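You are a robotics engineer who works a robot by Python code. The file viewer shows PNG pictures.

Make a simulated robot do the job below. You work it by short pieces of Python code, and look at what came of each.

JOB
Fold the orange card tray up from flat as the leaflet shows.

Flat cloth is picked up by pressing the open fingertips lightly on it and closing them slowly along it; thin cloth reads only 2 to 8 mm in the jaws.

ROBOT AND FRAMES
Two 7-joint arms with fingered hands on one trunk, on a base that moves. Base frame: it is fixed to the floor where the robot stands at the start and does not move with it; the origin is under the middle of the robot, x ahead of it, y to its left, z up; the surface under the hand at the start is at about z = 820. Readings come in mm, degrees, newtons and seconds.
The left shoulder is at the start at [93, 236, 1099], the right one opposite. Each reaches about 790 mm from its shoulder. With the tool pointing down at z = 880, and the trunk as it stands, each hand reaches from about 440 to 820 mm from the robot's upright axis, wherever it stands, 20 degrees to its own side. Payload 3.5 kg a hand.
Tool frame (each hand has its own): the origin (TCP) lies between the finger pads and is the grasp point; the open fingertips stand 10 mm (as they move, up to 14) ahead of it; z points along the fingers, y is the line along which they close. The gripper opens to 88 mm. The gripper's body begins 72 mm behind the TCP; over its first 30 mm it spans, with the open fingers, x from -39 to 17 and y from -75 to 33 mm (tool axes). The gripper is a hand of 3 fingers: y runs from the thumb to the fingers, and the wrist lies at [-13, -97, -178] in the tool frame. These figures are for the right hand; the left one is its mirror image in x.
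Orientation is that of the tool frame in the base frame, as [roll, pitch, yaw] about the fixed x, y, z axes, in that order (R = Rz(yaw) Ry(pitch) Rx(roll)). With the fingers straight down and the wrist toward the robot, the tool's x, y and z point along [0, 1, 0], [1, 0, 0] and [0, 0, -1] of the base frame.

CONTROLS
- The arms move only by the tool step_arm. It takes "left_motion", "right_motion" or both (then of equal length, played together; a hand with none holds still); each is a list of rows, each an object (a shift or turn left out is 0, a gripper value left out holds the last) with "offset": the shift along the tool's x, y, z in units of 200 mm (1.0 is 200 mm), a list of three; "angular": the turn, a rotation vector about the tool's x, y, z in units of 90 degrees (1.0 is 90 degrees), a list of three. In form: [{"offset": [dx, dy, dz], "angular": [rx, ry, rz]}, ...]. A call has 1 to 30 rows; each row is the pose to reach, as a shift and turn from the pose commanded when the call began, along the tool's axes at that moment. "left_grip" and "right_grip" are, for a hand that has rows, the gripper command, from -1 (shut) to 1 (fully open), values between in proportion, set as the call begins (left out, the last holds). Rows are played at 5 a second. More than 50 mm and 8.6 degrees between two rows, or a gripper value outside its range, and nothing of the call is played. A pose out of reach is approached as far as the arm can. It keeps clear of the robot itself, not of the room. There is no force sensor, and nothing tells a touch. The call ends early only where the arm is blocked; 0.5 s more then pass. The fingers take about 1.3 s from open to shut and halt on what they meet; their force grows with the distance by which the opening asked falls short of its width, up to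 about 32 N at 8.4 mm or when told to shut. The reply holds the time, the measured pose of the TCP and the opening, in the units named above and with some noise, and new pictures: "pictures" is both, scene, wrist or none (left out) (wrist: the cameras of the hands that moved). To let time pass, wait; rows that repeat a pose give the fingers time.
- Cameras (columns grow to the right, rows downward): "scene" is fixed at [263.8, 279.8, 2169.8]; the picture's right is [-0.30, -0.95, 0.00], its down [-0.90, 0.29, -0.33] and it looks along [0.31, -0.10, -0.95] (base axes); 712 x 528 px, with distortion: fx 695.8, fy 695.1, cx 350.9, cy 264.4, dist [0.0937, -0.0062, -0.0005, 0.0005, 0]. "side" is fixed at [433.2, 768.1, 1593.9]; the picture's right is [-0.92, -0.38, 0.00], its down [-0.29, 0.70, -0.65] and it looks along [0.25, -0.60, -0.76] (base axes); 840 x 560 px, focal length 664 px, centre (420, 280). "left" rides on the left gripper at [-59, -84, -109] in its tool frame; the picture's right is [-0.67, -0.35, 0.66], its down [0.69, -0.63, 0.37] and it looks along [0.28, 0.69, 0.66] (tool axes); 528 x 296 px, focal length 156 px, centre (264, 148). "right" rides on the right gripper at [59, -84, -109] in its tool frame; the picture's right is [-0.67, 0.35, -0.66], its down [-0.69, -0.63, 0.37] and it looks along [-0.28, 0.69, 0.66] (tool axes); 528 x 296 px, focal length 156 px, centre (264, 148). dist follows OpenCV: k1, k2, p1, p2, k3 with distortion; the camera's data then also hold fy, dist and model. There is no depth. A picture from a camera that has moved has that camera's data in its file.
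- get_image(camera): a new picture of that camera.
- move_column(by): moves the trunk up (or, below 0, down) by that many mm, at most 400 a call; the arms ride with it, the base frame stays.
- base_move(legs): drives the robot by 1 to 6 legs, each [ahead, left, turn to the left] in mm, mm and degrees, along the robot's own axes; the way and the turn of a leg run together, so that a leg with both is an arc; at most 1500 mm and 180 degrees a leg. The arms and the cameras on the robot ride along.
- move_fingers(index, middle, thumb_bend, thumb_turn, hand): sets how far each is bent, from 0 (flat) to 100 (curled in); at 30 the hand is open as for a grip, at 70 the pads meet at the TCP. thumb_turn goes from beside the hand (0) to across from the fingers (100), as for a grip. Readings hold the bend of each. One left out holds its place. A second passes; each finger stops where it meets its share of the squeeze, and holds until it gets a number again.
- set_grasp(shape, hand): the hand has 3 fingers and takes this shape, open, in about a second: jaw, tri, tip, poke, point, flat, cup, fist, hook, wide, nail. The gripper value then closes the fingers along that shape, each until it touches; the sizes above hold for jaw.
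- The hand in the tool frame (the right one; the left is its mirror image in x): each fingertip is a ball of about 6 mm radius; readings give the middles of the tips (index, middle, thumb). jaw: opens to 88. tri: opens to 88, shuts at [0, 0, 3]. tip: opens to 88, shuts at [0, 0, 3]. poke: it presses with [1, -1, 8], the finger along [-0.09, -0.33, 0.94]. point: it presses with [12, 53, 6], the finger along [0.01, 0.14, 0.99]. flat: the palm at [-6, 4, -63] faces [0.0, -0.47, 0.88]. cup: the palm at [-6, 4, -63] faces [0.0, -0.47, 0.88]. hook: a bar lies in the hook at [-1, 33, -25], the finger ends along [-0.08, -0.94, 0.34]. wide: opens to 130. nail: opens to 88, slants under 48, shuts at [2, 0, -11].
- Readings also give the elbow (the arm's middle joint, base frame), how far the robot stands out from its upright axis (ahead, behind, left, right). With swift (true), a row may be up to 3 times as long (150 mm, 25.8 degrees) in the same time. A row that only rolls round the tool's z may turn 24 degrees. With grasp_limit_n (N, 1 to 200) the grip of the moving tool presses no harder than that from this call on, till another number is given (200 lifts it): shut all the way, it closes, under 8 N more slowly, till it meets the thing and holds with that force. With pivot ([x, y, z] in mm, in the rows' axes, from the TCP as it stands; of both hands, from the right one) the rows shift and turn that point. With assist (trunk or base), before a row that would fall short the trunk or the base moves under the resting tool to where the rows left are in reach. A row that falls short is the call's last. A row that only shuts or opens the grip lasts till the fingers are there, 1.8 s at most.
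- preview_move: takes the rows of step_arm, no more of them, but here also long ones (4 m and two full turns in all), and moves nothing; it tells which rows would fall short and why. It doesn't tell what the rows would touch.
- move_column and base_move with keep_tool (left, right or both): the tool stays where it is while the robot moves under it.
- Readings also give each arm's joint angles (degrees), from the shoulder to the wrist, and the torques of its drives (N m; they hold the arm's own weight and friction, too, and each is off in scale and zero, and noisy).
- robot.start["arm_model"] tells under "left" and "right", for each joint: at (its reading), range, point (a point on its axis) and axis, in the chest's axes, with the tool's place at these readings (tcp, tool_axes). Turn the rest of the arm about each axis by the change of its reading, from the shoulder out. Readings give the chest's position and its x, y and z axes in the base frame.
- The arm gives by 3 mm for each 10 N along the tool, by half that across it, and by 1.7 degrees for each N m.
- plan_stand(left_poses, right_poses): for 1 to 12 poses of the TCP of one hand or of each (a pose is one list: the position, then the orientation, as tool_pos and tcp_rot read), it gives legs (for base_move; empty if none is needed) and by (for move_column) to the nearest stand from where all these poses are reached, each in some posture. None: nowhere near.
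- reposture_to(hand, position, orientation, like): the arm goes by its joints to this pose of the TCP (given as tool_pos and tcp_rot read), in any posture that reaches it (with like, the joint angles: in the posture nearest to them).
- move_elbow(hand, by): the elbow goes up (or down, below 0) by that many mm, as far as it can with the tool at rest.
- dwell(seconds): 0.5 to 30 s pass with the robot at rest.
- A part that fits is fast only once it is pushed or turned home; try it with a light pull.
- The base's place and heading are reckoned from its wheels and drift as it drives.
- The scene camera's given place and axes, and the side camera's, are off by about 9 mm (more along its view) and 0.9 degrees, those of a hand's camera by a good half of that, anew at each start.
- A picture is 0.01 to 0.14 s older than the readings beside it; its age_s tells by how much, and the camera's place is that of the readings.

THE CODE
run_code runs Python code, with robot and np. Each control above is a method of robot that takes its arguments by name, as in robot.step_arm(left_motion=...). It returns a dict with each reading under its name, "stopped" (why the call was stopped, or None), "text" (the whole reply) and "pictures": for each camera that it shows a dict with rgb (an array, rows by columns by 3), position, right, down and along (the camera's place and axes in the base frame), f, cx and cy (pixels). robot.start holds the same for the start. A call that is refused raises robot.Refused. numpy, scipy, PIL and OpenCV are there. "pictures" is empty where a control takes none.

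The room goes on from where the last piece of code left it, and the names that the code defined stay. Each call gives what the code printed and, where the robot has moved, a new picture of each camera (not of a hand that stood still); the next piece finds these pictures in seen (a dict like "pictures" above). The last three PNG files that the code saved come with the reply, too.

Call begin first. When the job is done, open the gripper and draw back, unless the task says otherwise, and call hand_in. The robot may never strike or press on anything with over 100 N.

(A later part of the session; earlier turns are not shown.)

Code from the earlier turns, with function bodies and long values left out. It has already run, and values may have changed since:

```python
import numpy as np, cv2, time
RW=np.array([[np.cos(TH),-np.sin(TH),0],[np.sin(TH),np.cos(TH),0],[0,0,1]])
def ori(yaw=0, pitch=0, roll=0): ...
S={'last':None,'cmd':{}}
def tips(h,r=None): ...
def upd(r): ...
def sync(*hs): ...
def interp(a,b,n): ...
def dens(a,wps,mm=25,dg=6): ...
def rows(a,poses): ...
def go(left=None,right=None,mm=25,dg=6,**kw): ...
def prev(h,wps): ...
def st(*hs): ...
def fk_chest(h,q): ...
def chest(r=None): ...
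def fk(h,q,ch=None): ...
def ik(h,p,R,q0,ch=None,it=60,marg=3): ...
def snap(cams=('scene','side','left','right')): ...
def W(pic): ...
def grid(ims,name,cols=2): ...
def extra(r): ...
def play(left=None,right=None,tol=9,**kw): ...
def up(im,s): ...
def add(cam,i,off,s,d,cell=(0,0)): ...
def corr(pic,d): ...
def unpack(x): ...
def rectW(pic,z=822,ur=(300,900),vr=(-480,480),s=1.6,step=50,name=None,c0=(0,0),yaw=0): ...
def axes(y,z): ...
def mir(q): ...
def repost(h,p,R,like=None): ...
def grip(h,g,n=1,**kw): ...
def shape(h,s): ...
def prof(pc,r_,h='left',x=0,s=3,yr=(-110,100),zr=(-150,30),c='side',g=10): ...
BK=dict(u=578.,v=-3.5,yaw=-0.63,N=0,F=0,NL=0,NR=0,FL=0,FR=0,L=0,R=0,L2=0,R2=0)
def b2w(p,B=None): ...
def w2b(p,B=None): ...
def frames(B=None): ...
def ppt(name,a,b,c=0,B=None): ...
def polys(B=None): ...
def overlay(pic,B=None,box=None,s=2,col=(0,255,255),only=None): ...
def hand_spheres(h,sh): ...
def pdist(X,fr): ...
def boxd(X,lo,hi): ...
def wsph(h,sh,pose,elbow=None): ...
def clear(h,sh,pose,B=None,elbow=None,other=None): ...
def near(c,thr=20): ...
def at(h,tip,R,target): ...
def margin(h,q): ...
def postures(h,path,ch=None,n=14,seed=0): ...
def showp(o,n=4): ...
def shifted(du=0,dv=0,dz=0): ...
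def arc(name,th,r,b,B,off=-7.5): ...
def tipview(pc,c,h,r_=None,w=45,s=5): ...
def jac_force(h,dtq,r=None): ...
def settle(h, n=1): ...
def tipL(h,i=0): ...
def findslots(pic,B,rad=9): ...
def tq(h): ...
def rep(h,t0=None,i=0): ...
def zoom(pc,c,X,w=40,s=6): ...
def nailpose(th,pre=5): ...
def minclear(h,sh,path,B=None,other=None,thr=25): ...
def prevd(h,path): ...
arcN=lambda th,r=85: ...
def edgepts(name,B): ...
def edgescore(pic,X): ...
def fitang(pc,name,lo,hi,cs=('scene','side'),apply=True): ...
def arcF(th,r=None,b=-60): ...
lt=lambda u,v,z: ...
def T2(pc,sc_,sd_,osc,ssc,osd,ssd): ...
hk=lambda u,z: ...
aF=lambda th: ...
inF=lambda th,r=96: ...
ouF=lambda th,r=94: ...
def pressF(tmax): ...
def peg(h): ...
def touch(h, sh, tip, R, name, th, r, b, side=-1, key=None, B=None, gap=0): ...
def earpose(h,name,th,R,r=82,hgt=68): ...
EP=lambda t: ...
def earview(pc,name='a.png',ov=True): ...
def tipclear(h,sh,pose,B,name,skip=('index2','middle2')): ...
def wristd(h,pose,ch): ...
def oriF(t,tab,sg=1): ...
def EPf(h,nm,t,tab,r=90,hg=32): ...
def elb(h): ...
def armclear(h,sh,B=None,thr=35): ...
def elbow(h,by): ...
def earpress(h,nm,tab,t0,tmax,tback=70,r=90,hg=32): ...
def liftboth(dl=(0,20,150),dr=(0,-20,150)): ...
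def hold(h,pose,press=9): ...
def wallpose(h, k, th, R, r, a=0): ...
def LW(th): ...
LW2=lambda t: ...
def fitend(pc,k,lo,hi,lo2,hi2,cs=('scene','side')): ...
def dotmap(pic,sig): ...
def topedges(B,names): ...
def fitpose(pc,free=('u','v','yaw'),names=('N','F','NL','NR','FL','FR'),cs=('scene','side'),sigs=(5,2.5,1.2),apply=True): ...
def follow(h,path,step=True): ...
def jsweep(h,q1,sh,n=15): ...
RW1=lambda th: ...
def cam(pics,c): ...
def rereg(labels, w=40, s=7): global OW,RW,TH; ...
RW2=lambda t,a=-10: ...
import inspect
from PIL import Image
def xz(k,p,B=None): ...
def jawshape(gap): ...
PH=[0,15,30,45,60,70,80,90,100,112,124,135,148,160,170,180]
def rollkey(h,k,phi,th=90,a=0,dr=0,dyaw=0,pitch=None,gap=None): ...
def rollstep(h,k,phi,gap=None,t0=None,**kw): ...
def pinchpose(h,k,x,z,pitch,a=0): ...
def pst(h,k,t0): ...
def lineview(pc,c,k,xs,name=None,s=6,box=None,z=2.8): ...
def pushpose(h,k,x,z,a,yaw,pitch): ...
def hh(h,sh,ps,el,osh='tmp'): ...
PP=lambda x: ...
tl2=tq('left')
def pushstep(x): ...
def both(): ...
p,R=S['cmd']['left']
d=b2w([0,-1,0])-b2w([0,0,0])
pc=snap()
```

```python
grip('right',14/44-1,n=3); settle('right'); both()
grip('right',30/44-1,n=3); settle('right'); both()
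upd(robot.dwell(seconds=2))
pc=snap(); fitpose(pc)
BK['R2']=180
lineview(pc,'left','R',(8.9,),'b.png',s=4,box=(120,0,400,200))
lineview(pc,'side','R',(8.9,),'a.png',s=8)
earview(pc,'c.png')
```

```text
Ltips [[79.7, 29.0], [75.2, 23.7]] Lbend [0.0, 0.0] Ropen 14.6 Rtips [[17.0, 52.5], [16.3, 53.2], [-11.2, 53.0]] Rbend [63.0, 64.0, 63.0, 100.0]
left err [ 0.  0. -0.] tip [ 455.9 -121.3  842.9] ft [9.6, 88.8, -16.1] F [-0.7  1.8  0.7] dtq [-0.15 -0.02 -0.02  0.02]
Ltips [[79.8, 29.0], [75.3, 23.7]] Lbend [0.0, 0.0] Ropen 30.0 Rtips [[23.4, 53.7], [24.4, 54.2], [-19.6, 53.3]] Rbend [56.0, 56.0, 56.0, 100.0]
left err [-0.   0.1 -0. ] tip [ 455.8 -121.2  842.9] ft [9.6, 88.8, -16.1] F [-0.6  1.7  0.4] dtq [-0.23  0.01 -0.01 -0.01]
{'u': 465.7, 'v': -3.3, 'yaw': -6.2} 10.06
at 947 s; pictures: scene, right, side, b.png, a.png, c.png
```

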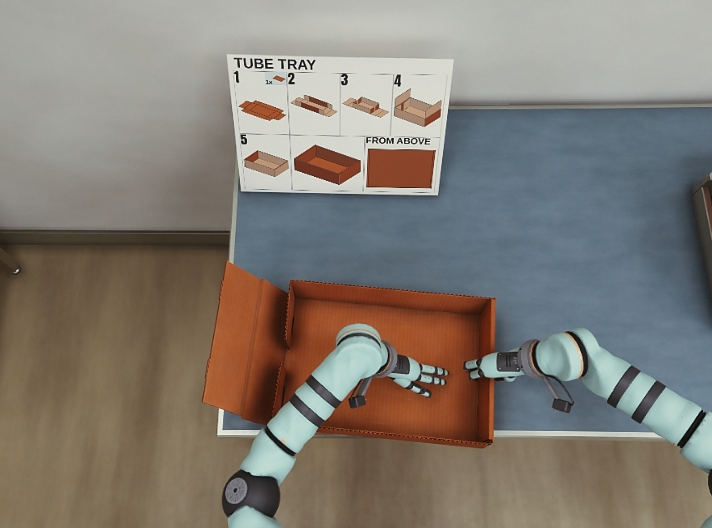

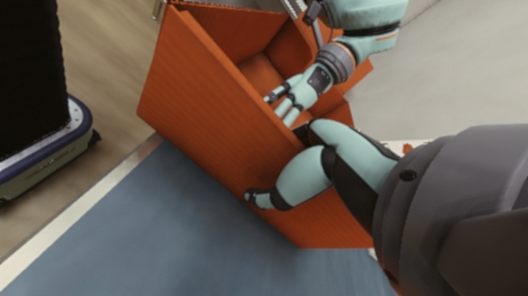

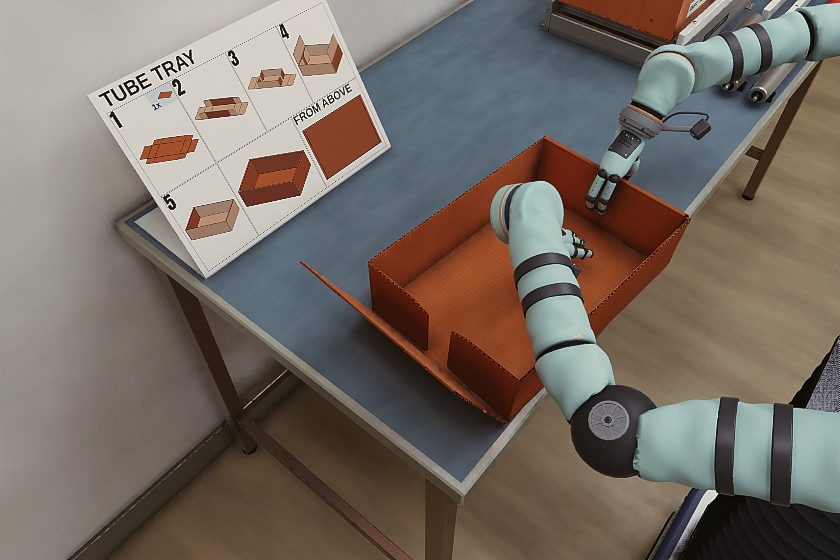

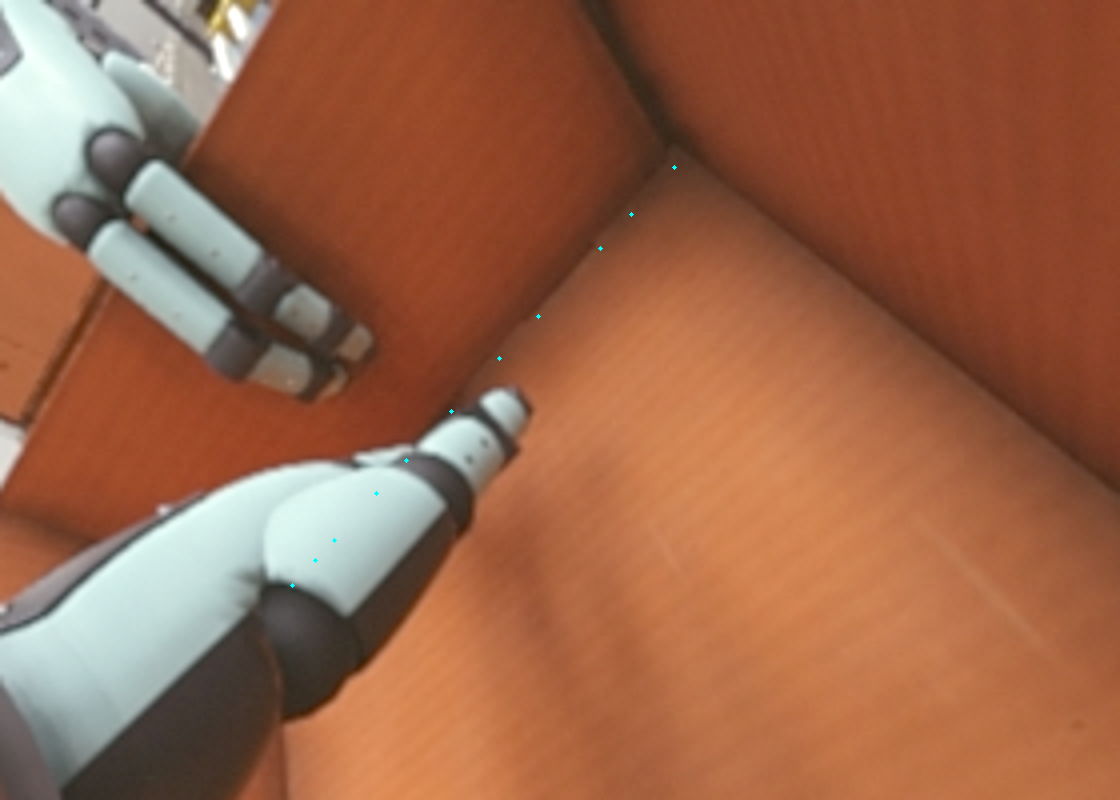

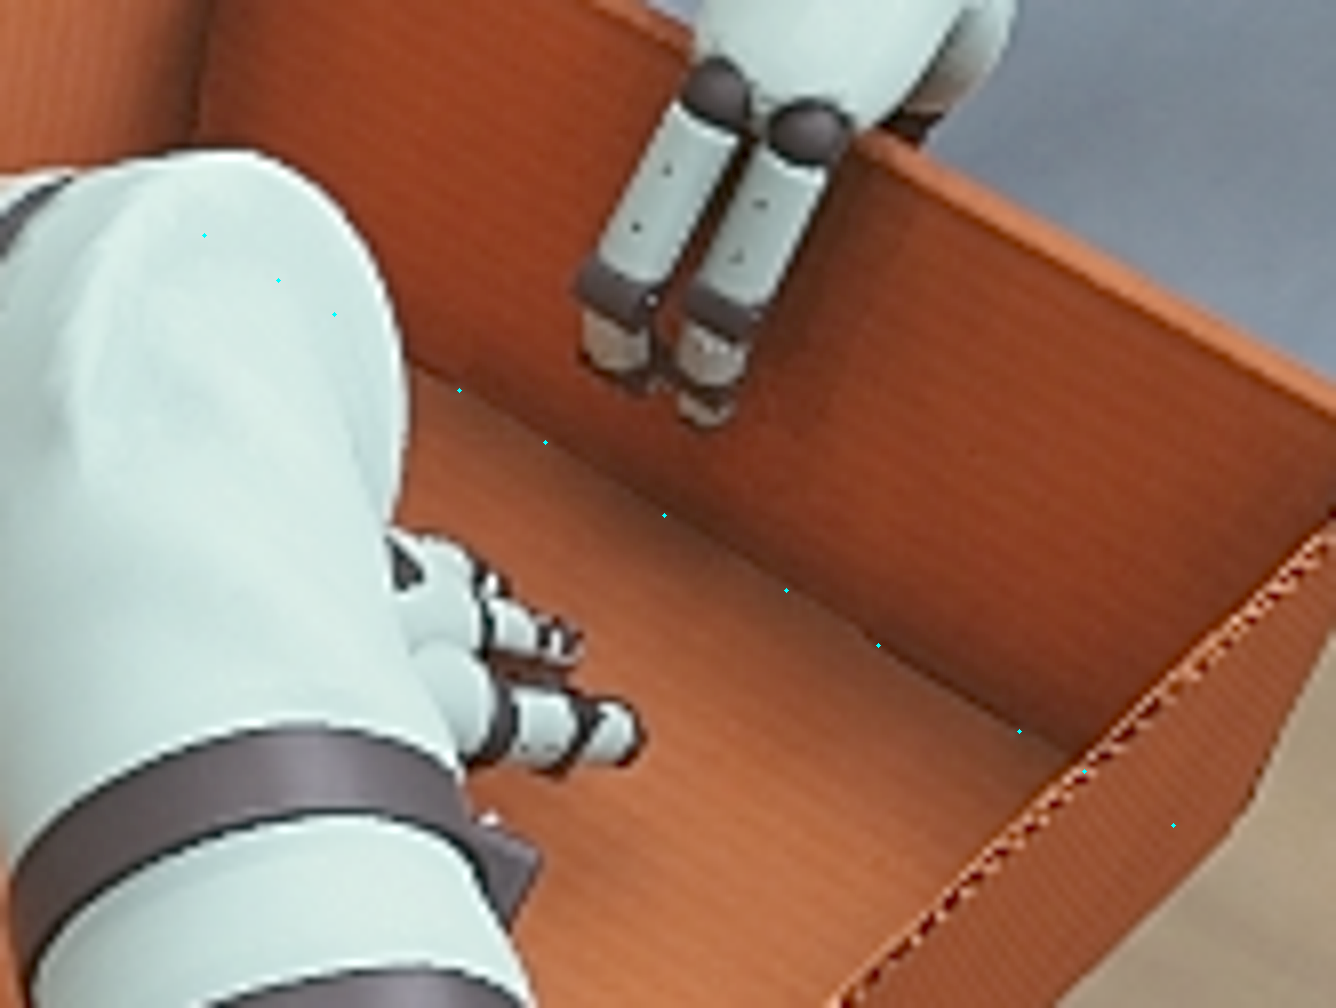

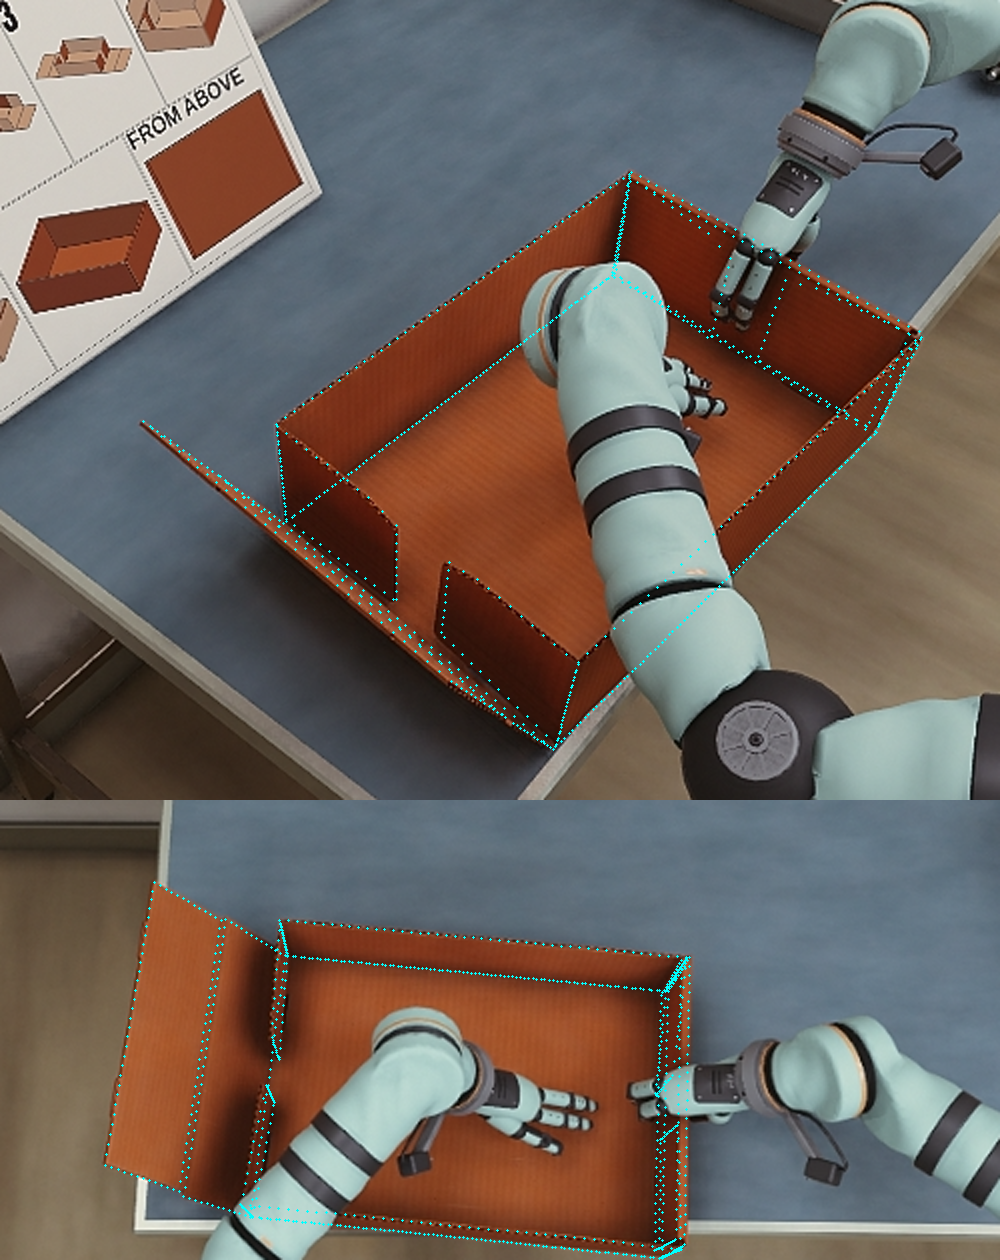

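```python
grip('right',56/44-1,n=2)
pr,Rr=S['cmd']['right']; pl,Rl=S['cmd']['left']
RP=[(pr+[0,0,90],Rr),(pr+[-20,-50,200],Rr)]
LP=[(pl+[0,10,110],Rl),(pl+[-30,90,250],Rl)]
print(prevd('right',RP),prevd('left',LP))
print(minclear('left','flat',dens(S['cmd']['left'],LP),BK))
print(go(right=RP[:1],mm=15)); print(go(right=RP[1:])); print(go(left=LP))
shape('left','jaw'); grip('right',1)
st('left','right'); print(elb('left').round(),elb('right').round(),chest())
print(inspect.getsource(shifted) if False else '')
pc=snap(); fitpose(pc); fitang(pc,'L',50,80); fitang(pc,'N',80,95,apply=False); fitang(pc,'F',80,95,apply=False); earview(pc,'a.png',ov=False)
```

```text
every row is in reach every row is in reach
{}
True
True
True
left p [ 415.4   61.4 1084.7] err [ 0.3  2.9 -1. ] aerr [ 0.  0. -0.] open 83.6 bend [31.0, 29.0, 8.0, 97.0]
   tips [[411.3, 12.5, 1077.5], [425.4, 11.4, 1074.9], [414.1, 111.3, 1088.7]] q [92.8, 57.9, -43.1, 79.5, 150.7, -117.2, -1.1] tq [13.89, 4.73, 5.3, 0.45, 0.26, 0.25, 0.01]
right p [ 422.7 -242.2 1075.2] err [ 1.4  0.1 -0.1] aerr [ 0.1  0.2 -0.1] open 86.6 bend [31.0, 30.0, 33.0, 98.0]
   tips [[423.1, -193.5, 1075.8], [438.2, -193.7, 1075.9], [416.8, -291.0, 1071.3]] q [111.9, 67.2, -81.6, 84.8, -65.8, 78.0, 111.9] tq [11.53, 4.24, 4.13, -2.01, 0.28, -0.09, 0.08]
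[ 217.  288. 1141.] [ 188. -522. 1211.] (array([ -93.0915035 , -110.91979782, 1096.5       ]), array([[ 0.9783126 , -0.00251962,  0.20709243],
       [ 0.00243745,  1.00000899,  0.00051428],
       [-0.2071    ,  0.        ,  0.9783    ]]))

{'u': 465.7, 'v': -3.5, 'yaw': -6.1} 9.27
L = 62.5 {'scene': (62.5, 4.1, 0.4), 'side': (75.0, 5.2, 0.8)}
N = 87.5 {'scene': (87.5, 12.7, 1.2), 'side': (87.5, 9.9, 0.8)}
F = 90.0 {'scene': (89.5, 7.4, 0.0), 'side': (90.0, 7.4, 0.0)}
at 957 s; pictures: scene, right, left, side, a.png
```

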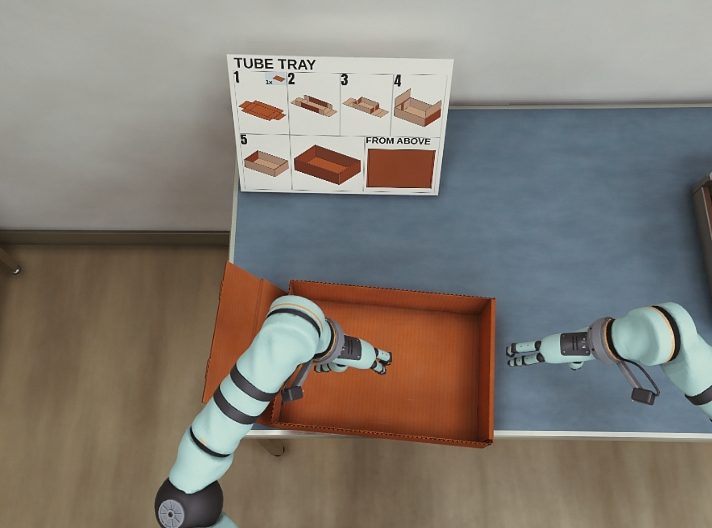

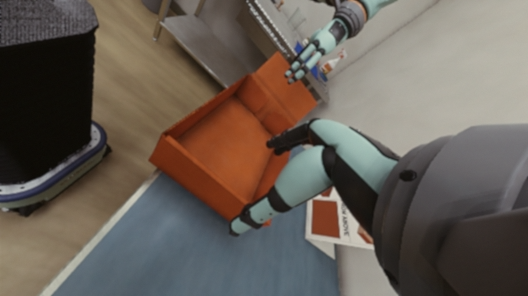

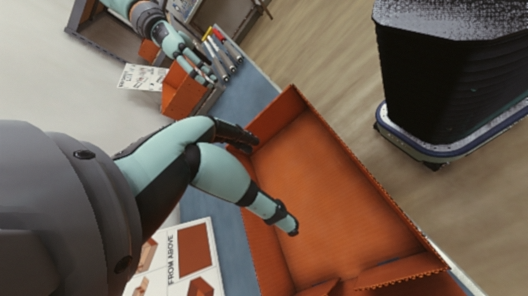

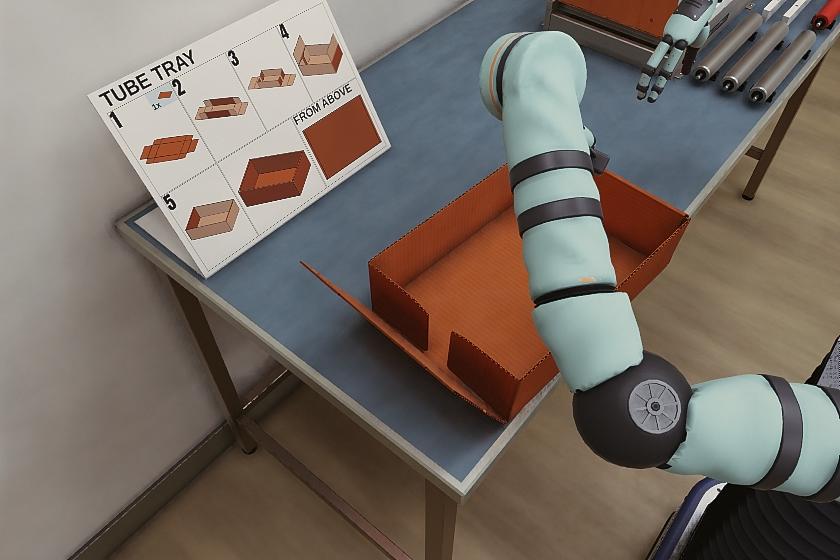

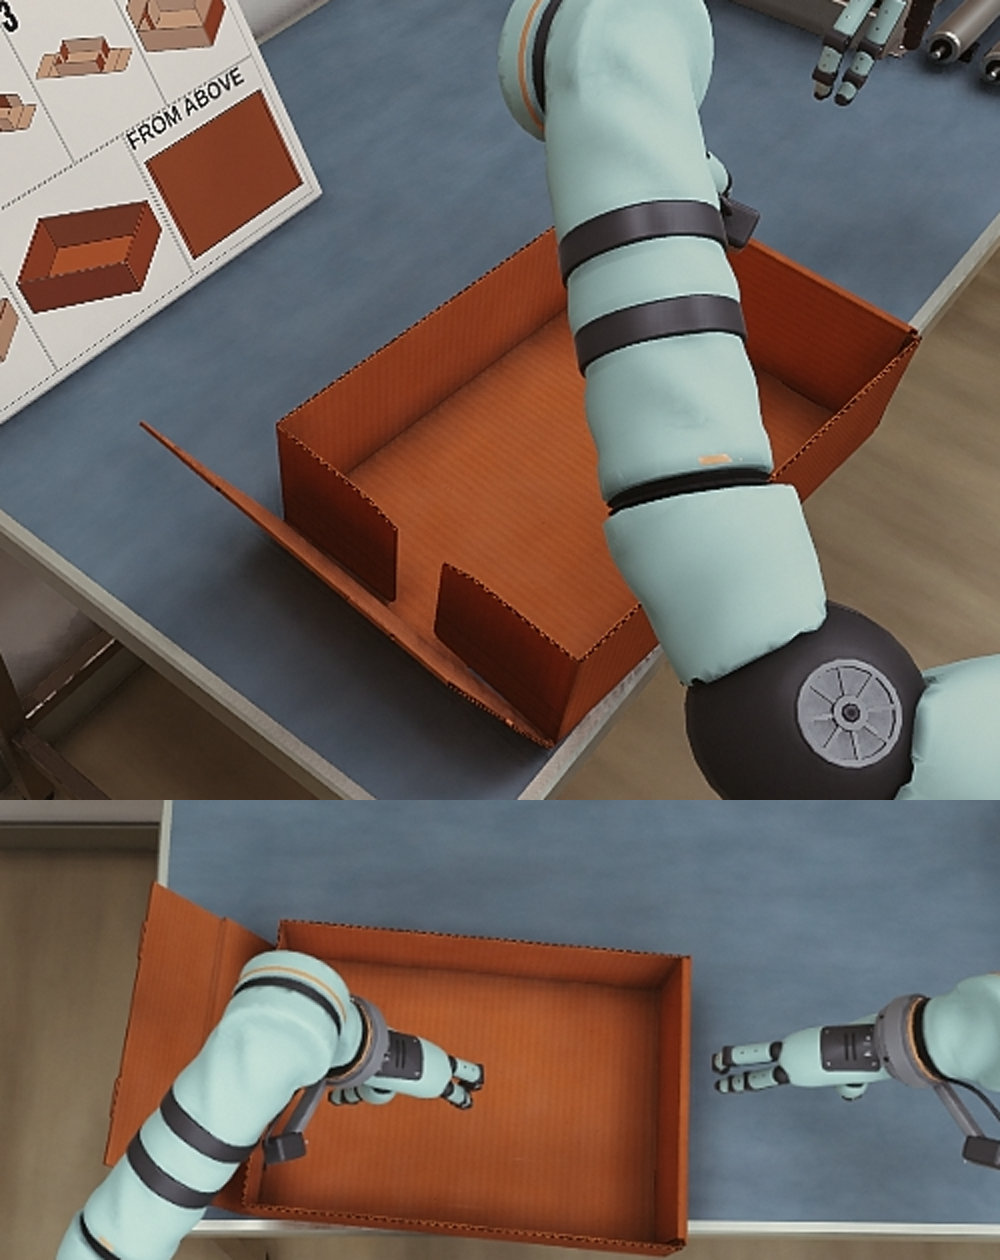

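```python
BK['N']=87.5
for du,dv in [(45,215),(60,215)]:
    ch=shifted(du,dv)
    pathL=[rollkey('left','L',0,th)[0] for th in (52,60,70,80)]+[rollkey('left','L',f)[0] for f in PH]
    print(du,dv,'left roll'); o=postures('left',pathL,ch); showp(o,3)
    HR=ori(45,0); hpR=(b2w([25,-10,0])+[0,0,10.5],HR)
    pathR=[(hpR[0]+[0,0,130],HR),hpR,(hpR[0]+[0,0,40],HR)]+[pushpose('right','L',x,z,1,BK['yaw']+84,-5) for x,z in ((60,40),(42,15),(12,15))]
    print('right hold/push'); o2=postures('right',dens(pathR[0],pathR[1:]),ch); showp(o2,5)
print(S['last']['robot x, y, heading'],S['last']['stands out'])
print(RW)
```

```text
45 215 left roll
  k 1 marg 28 q0 [75, 49, -71, 30, -44, 126, 29] q1 [99, 49, -93, 74, -60, 63, 94] elb [263, 486, 1027] [290, 452, 1130]
  k 2 marg 27 q0 [72, 47, -57, 29, -56, 127, 32] q1 [90, 48, -77, 74, -78, 72, 98] elb [261, 484, 1017] [286, 461, 1091]
  k 12 marg 20 q0 [66, 35, 4, 29, -122, 144, 32] q1 [65, 26, -21, 73, -143, 117, 85] elb [261, 456, 982] [267, 404, 956]
  k 0 marg 3 q0 [67, 29, 28, 29, 161, -160, -19] q1 [64, 1, 16, 73, 107, -161, 0] elb [268, 438, 978] [251, 296, 924]
right hold/push
  k 4 marg 45 q0 [66, 46, -31, 99, 95, -95, 36] q1 [64, 27, -39, 84, 95, -93, 2] elb [251, -285, 999] [263, -197, 946]
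  k 7 marg 45 q0 [68, 49, -36, 99, 96, -90, 36] q1 [67, 30, -44, 84, 97, -88, 2] elb [251, -295, 1017] [269, -206, 961]
  k 1 marg 44 q0 [86, 62, -65, 100, 100, -66, 32] q1 [81, 40, -68, 85, 106, -66, -3] elb [250, -317, 1107] [290, -227, 1035]
  k 6 marg 4 q0 [69, -18, 38, 100, 59, -156, 15] q1 [57, -19, 19, 83, 60, -139, -11] elb [227, -1, 936] [191, -4, 894]
  k 5 marg 4 q0 [138, 51, -142, 100, 158, -14, -22] q1 [117, 35, -124, 84, 160, -26, -45] elb [239, -217, 1293] [302, -161, 1188]
  k 0 marg 3 q0 [134, 55, -135, 100, -52, 18, 169] q1 [102, 41, -101, 85, -75, 40, 143] elb [240, -238, 1278] [304, -207, 1130]
60 215 left roll
  k 1 marg 40 q0 [71, 54, -67, 42, -41, 117, 35] q1 [99, 51, -93, 80, -61, 61, 98] elb [259, 515, 1028] [300, 462, 1133]
  k 2 marg 40 q0 [67, 52, -53, 42, -52, 118, 39] q1 [90, 50, -78, 80, -77, 69, 102] elb [255, 513, 1012] [297, 471, 1096]
  k 12 marg 19 q0 [59, 33, 10, 41, -124, 143, 40] q1 [63, 26, -20, 78, -145, 119, 86] elb [259, 459, 951] [274, 410, 945]
right hold/push
  k 4 marg 41 q0 [64, 47, -30, 103, 95, -96, 39] q1 [63, 28, -39, 88, 95, -93, 5] elb [261, -292, 996] [273, -204, 941]
  k 7 marg 40 q0 [67, 51, -36, 104, 96, -90, 38] q1 [66, 31, -45, 89, 97, -88, 5] elb [261, -303, 1017] [280, -215, 958]
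  k 1 marg 40 q0 [85, 63, -63, 104, 99, -66, 35] q1 [80, 41, -68, 89, 104, -65, 1] elb [259, -324, 1106] [302, -235, 1034]
  k 0 marg 3 q0 [138, 54, -140, 104, -48, 14, 169] q1 [104, 42, -104, 89, -75, 36, 147] elb [248, -233, 1291] [317, -209, 1142]
  k 5 marg 3 q0 [141, 51, -144, 103, 157, -11, -21] q1 [118, 36, -126, 89, 158, -23, -43] elb [247, -218, 1301] [315, -163, 1196]
[-80.0, 193.7, -17.6] [610.0, 262.0, 473.0, 482.0]
[[ 0.95292749  0.30319829  0.        ]
 [-0.30319829  0.95292749 -0.        ]
 [-0.          0.          1.        ]]
at 957 s; pictures: none, as the robot has not moved
```

```python
r=upd(robot.base_move(legs=[[70,220,0]])); print(r['stopped'],r['robot x, y, heading']); sync('left','right')
st('left','right'); print(chest()[0])
HR=ori(45,0); hpR=(b2w([25,-10,0])+[0,0,10.5],HR)
Rs=rollkey('left','L',0,56)[0][1]
psL=np.array([400,420,1090.]); qLs=ik('left',psL,Rs,np.array([60,70,-50,70,-40,100,45.]))[0]
print(qLs.round(),jsweep('left',qLs,'jaw'))
def sweep(h,q1):
    q0=np.array(S['last'][h+'_joint angles'])
    for t in np.linspace(0,1,9):
        p,R,pts,_=fk(h,q0*(1-t)+q1*t); print('   ',p.round(),pts[3].round(),pts[-1].round())
sweep('left',qLs)
psR=np.array([450,-110,1070.]); qRs=ik('right',psR,HR,np.array([67,60,-36,104,110,-90,38.]))[0]
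print(qRs.round(),jsweep('right',qRs,'jaw')); sweep('right',qRs)
```

```text
None [58.6, 385.6, -17.5]
left p [ 484.6  282.2 1083.6] err [0. 0. 0.] aerr [0. 0. 0.] open 83.6 bend [31.0, 29.0, 8.0, 97.0]
   tips [[480.4, 233.4, 1076.5], [494.5, 232.3, 1073.8], [483.3, 332.2, 1087.5]] q [92.6, 57.9, -43.0, 79.7, 150.6, -117.0, -1.1] tq [14.15, 5.01, 5.46, 0.74, 0.29, 0.38, 0.04]
right p [ 492.2  -19.6 1074.7] err [0. 0. 0.] aerr [0. 0. 0.] open 86.6 bend [31.0, 30.0, 33.0, 98.0]
   tips [[492.5, 29.1, 1075.2], [507.6, 29.0, 1075.3], [486.3, -68.4, 1070.9]] q [111.9, 67.2, -81.7, 84.7, -65.8, 78.0, 111.9] tq [12.05, 5.52, 3.98, -1.29, 0.24, -0.22, 0.09]
[ -21.61649101  110.68268996 1096.3       ]
[ 59.  88. -44.  81. -30. 108.  56.] ({'L2': (63.3, 'middle2')}, 1081)
    [ 482.  281. 1086.] [ 288.  509. 1138.] [ 495.  332. 1226.]
    [ 551.  293. 1081.] [ 275.  529. 1127.] [ 519.  365. 1207.]
    [ 625.  333. 1098.] [ 260.  548. 1118.] [ 539.  405. 1196.]
    [ 672.  383. 1140.] [ 243.  566. 1111.] [ 547.  446. 1192.]
    [ 674.  415. 1190.] [ 224.  582. 1107.] [ 540.  480. 1191.]
    [ 635.  415. 1218.] [ 205.  596. 1105.] [ 520.  503. 1184.]
    [ 569.  397. 1201.] [ 186.  608. 1105.] [ 493.  520. 1167.]
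    [ 487.  392. 1147.] [ 166.  618. 1108.] [ 462.  539. 1143.]
    [ 400.  420. 1090.] [ 147.  627. 1113.] [ 428.  563. 1118.]
[ 73.  75. -28. 109. 125. -97.  36.] ({}, 1070)
    [ 490.  -22. 1077.] [ 262. -300. 1211.] [ 494.  -94. 1207.]
    [ 501.   38. 1134.] [ 261. -308. 1196.] [ 490.  -81. 1222.]
    [ 524.   58. 1204.] [ 258. -317. 1182.] [ 488.  -82. 1240.]
    [ 559.   37. 1254.] [ 254. -326. 1168.] [ 489.  -94. 1252.]
    [ 593.   -6. 1259.] [ 249. -335. 1155.] [ 490. -113. 1253.]
    [ 606.  -46. 1222.] [ 242. -344. 1143.] [ 485. -130. 1243.]
    [ 583.  -73. 1161.] [ 234. -353. 1131.] [ 470. -144. 1228.]
    [ 526.  -90. 1105.] [ 225. -362. 1121.] [ 446. -154. 1213.]
    [ 450. -110. 1070.] [ 215. -370. 1112.] [ 414. -164. 1204.]
at 959 s; pictures: scene, right, left, side
```

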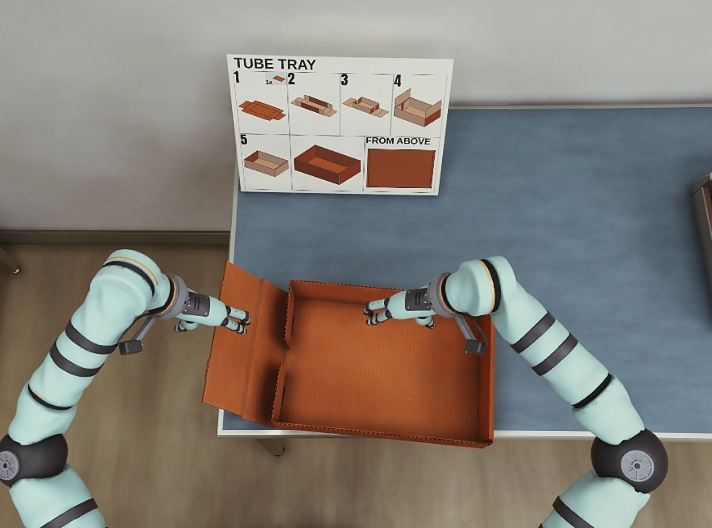

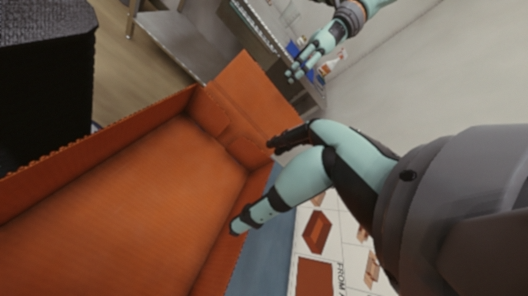

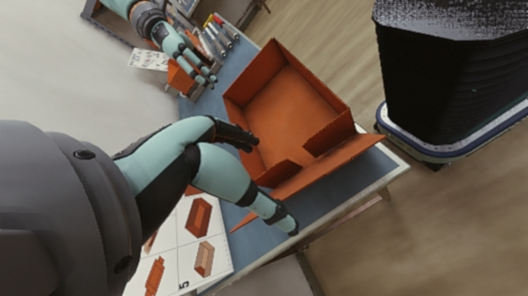

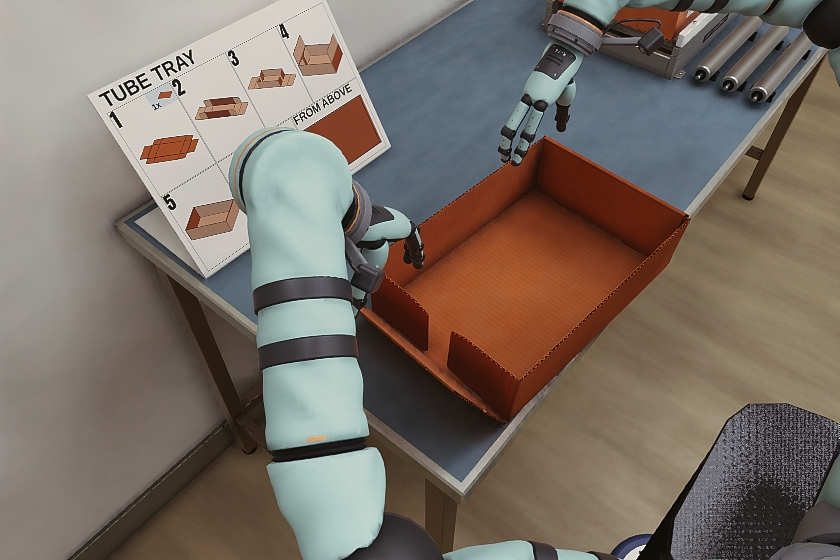

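```python
go(left=(S['cmd']['left'][0]+[0,30,25],S['cmd']['left'][1]),left_grip=1)
repost('left',psL,Rs,like=qLs); repost('right',psR,HR,like=qRs)
shape('left','jaw'); grip('left',1,n=2); settle('right'); st('left','right')
p0=rollkey('left','L',0,50)[0]
pre=(p0[0]+[0,35,25],p0[1])
print(minclear('left','jaw',dens(S['cmd']['left'],[pre,p0]),BK))
print(prevd('left',[pre,p0]+pathL))
print(minclear('right','jaw',dens(S['cmd']['right'],[(hpR[0]+[0,0,130],HR),(hpR[0]+[0,0,14],HR)]),BK,thr=40))
go(right=[(hpR[0]+[0,0,130],HR)]); settle('right')
pc=snap()
ims=[tipview(pc,c,h) for h in ('right','left') for c in ('scene','side')]
print(type(ims[0]))
try:
    ims=[np.array(i) for i in ims]
    Image.fromarray(np.vstack([np.hstack(ims[:2]),np.hstack(ims[2:])])).save('a.png')
except Exception as e: print(e)
```

```text
left p [ 399.4  419.  1090.8] err [-0.8 -1.3  1. ] aerr [0.  0.1 0. ] open 83.6 bend [31.0, 30.0, 8.0, 98.0]
   tips [[391.6, 388.6, 1129.2], [405.3, 385.0, 1128.7], [401.7, 447.7, 1049.8]] q [57.0, 88.0, -41.7, 80.6, -31.0, 107.5, 57.1] tq [9.04, 10.04, 5.86, -0.04, 0.62, 0.3, 0.0]
right p [ 449.2 -110.4 1070.1] err [0. 0. 0.] aerr [ 0.  0. -0.] open 86.7 bend [31.0, 30.0, 33.0, 97.0]
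   tips [[479.9, -72.7, 1067.8], [490.9, -82.2, 1067.7], [413.9, -144.8, 1069.1]] q [73.5, 75.7, -28.7, 109.0, 124.7, -95.6, 36.0] tq [9.58, 9.35, 4.27, -0.96, 0.03, 0.26, 0.11]
{}
every row is in reach
{'base': (14.1, 'middle2'), 'table': (16.9, 'middle2')}
<class 'numpy.ndarray'>
at 974 s; pictures: scene, right, left, side, a.png
```

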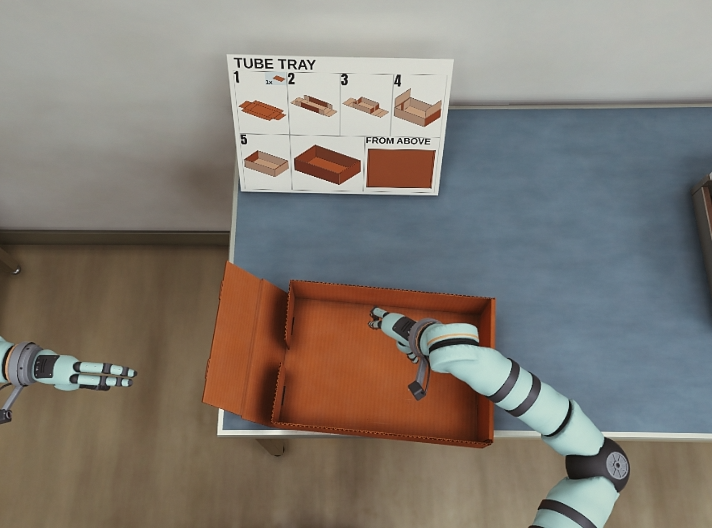

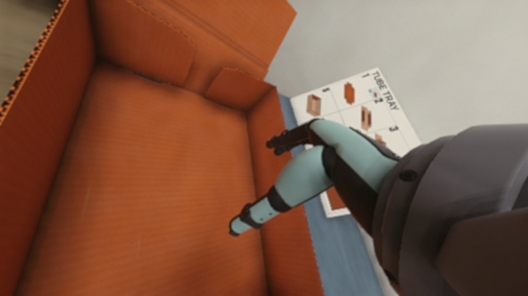

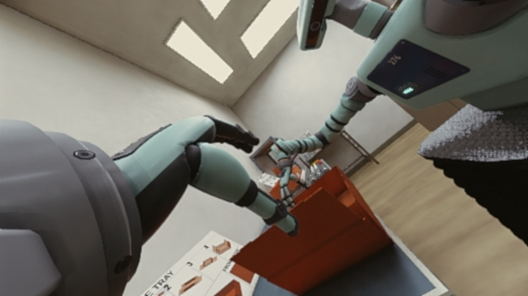

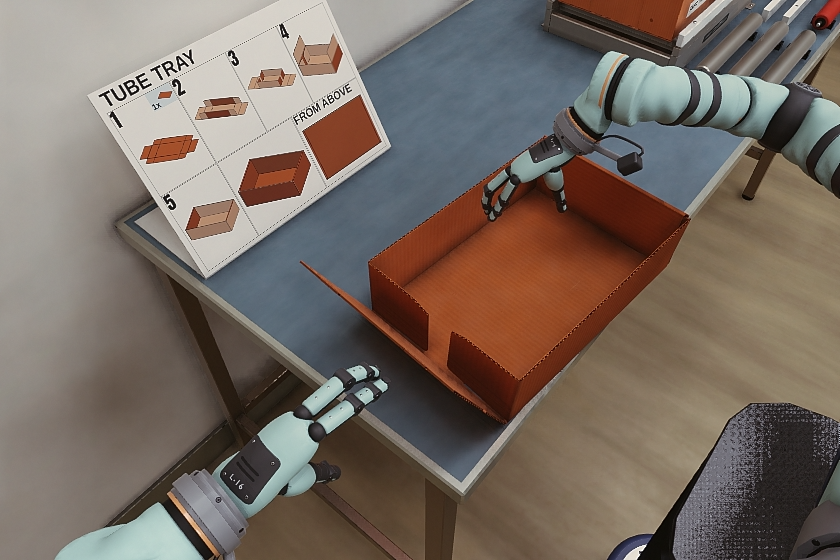

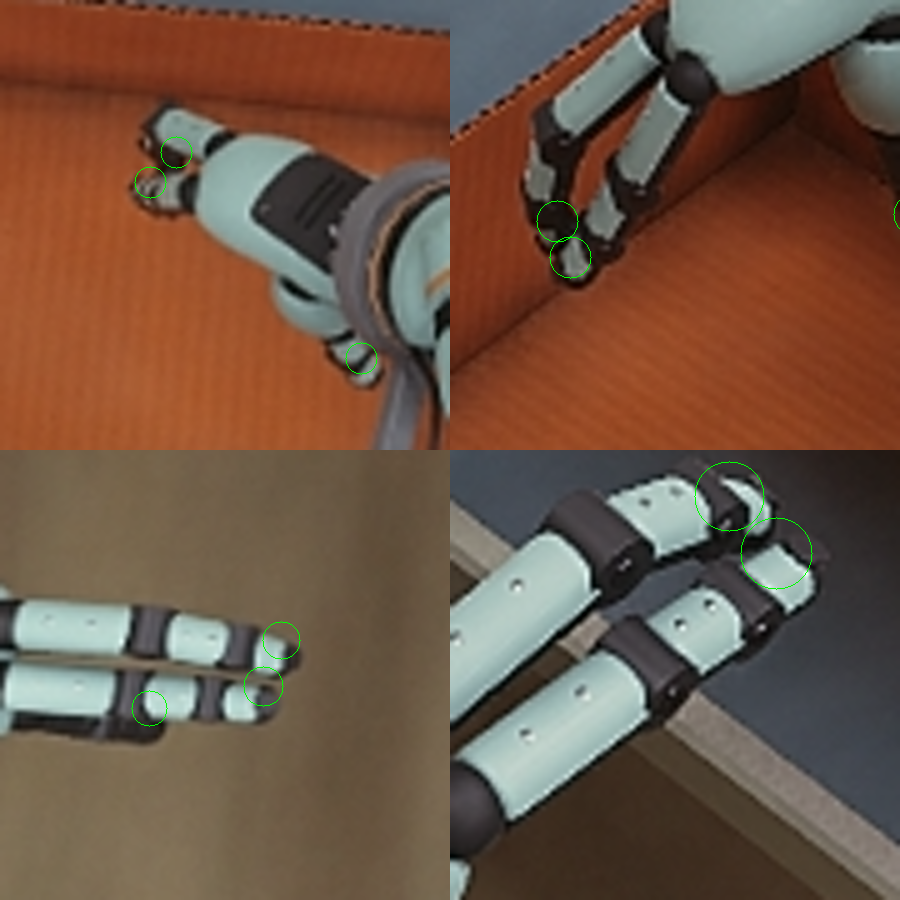

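```python
rereg([('scene','right',0,150,195),('scene','right',2,366,370),('side','right',0,127,268),('scene','left',1,283,204),('scene','left',0,262,251),('side','left',0,343,124),('side','left',1,297,66)],w=45,s=5)
hpR=(b2w([25,-10,0])+[0,0,10.5],HR)
tr=hold('right',hpR)
p0=rollkey('left','L',0,50)[0]; pre=(p0[0]+[0,35,25],p0[1])
print(go(left=[pre,p0])); settle('left'); st('left'); print(elb('left').round(),armclear('left','jaw')); tl=tq('left')
pc=snap(); fitpose(pc)
ims=[tipview(pc,c,h) for h in ('right','left') for c in ('scene','side')]
Image.fromarray(np.vstack([np.hstack(ims[:2]),np.hstack(ims[2:])])).save('a.png')
```

```text
shift [-4.36  0.12  0.06] res [-0.3 -0.4 -1.2 -0.1  0.8 -0.6 -1.1  0.3 -0.5  0.1  0.4 -0.6  0.  -0.6
  0.1]
right elbow [ 239. -312.  977.] {'base': (14.9, 'middle2'), 'N': (29.8, 'arm'), 'NR': (29.0, 'arm'), 'R': (24.4, 'arm'), 'R2': (25.0, 'arm'), 'table': (17.7, 'middle2')}
right err [-0.4  0.5  8.5] tip [531.7  11.9 829.1] ft [-10.8, 49.5, 2.6] F [  0.6   2.2 -14.9] dtq [-2.03  0.23 -1.49 -0.1 ]
True
left p [501.9 345.6 920.3] err [-0.  0.  0.] aerr [-0. -0. -0.] open 83.6 bend [31.0, 30.0, 8.0, 98.0]
   tips [[494.1, 315.8, 959.1], [507.8, 312.2, 958.7], [504.1, 373.8, 878.9]] q [65.6, 52.8, -52.3, 44.1, -51.0, 116.1, 40.0] tq [13.57, 8.02, 4.03, 1.24, 0.58, 0.41, 0.03]
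[ 258.  523. 1007.] {}
{'u': 466.2, 'v': -3.1, 'yaw': -6.2} 10.79
at 987 s; pictures: scene, right, left, side, a.png
```

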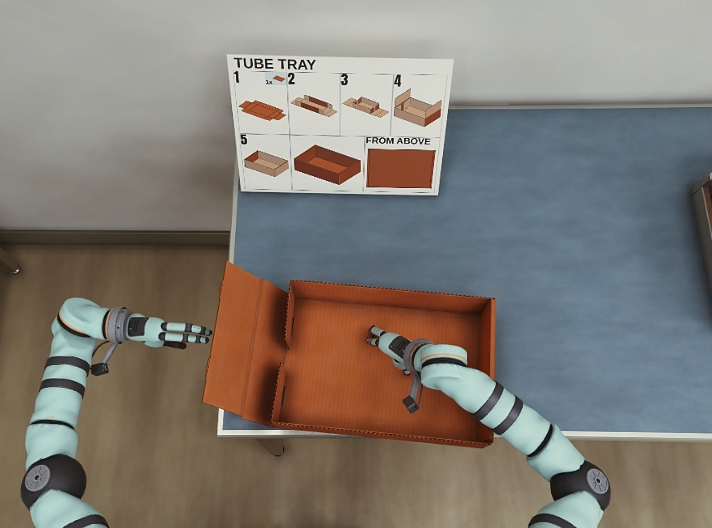

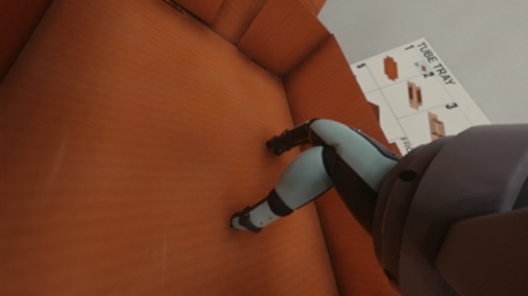

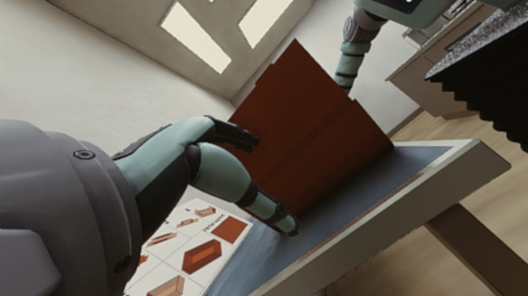

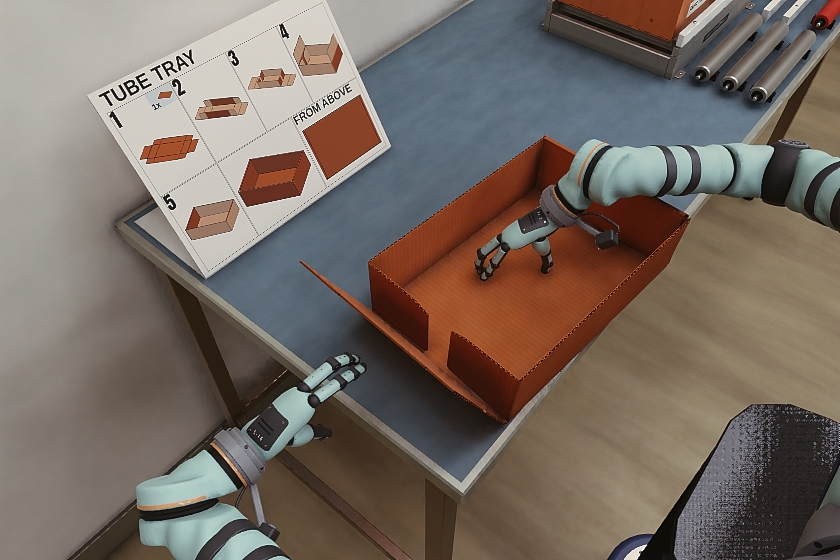

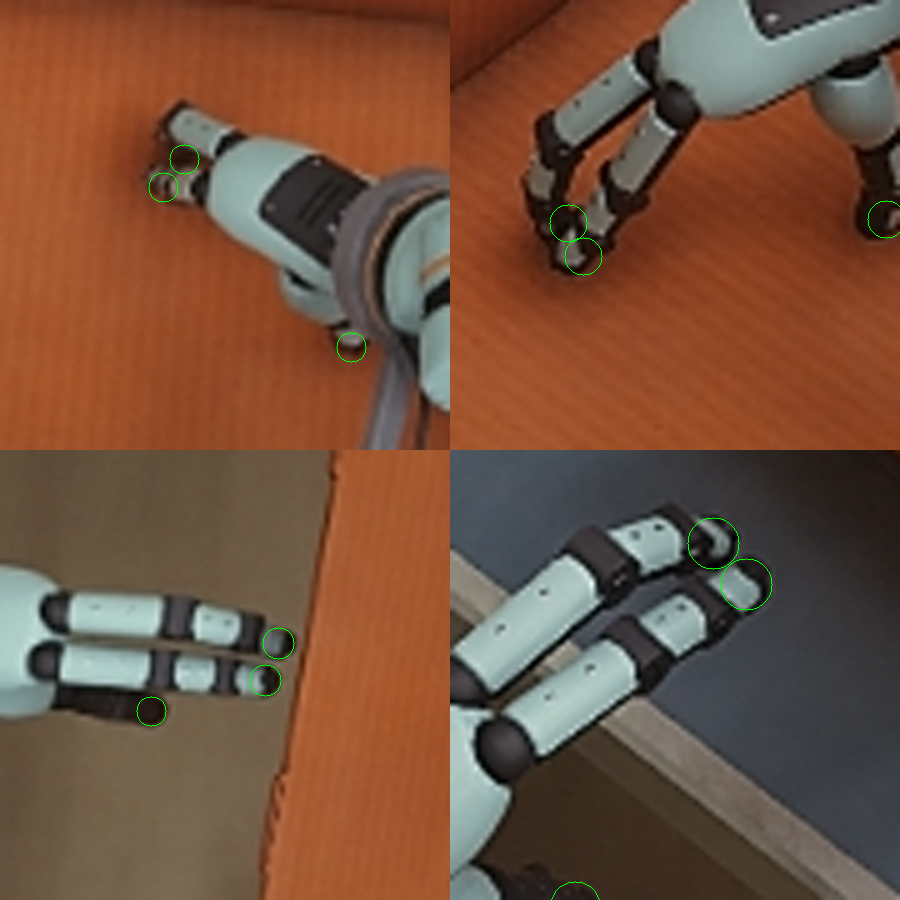

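```python
for th in (62,72,82,90):
    ok=go(left=rollkey('left','L',0,th)[0],mm=8,dg=3); print(th,ok)
    if not ok: break
if ok:
  for f in (10,20,30):
    ok=go(left=rollkey('left','L',f)[0],mm=6,dg=3); print(f,ok,end=' '); rep('left',tl,1)
    if not ok: break
BK['L']=90; BK['L2']=30
pc=snap(); fitpose(pc); fitang(pc,'L2',10,50,apply=False)
if ok:
  for f,g in [(40,88),(50,88),(57,84),(64,80),(72,76),(80,76)]:
    if not rollstep('left','L',f,g,tl): break
BK['L2']=80
pc=snap(); fitpose(pc,apply=False); fitang(pc,'L2',60,100,apply=False); earview(pc,'a.png',ov=False); st('left')
```

```text
62 True
72 True
82 True
90 True
10 True left err [-0.7  0.7  0. ] tip [ 492.   182.8 1007. ] ft [8.7, 50.3, 3.9] F [ 2.  -4.7  0.4] dtq [ 0.52 -0.03 -0.34  0.  ]
20 True left err [-3.1  0.9 -0.5] tip [ 489.3  172.4 1004. ] ft [9.6, 49.0, 2.5] F [ 1.7 -4.   0.3] dtq [ 0.48 -0.13 -0.38  0.01]
30 True left err [-1.6  1.1  1.3] tip [ 488.8  159.7 1001.6] ft [8.8, 50.3, 2.9] F [ 2.1 -7.4 -0.1] dtq [ 0.92 -0.04 -0.35  0.01]
{'u': 466.0, 'v': -5.0, 'yaw': -6.1} 8.83
L2 = 29.0 {'scene': (29.0, 2.7, 0.7), 'side': (29.0, 4.7, 1.0)}
40 True gap 88.0 open 83.8 err [-0.1 -0.2 -0.1] tips [[39.3, 175.9], [41.0, 177.1], [-36.3, 111.4]] dtq [ 0.59 -0.12 -0.3  -0.02]
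50 True gap 88.0 open 82.8 err [ 0.1  0.1 -0.4] tips [[49.0, 165.3], [48.7, 164.5], [-29.2, 103.9]] dtq [ 0.35 -0.37 -0.41 -0.01]
57 True gap 84.0 open 81.5 err [-0.  -0.2 -0. ] tips [[55.4, 158.0], [56.4, 158.9], [-20.5, 99.1]] dtq [ 0.17 -0.33 -0.41  0.  ]
64 True gap 80.0 open 76.5 err [-0.1  0.  -0. ] tips [[60.3, 152.7], [59.4, 151.8], [-13.8, 98.8]] dtq [ 0.   -0.44 -0.47  0.01]
72 True gap 76.0 open 73.1 err [-0.1 -0.1 -0.1] tips [[64.5, 142.7], [64.0, 142.1], [-9.5, 92.7]] dtq [ 0.11 -0.29 -0.18 -0.02]
80 True gap 76.0 open 73.9 err [ 0.2  0.  -0. ] tips [[69.3, 133.5], [68.7, 133.6], [-8.3, 89.3]] dtq [ 0.17 -0.34 -0.24 -0.02]
{'u': 466.3, 'v': -4.1, 'yaw': -6.2} 9.04
L2 = 79.0 {'scene': (85.5, 4.3, 2.0), 'side': (79.0, 4.4, 1.1)}
left p [482.1 158.1 933.2] err [ 0.2  0.  -0. ] aerr [-0.  -0.   0.1] open 73.9 bend [36.0, 35.0, 37.0, 98.0]
   tips [[472.9, 119.1, 952.7], [487.0, 118.2, 952.8], [485.9, 195.8, 908.5]] q [76.8, 51.4, -60.2, 79.8, -55.5, 66.2, 87.2] tq [13.32, 4.83, 5.07, 1.41, 0.24, 0.17, 0.01]
at 1027 s; pictures: scene, left, side, a.png
```

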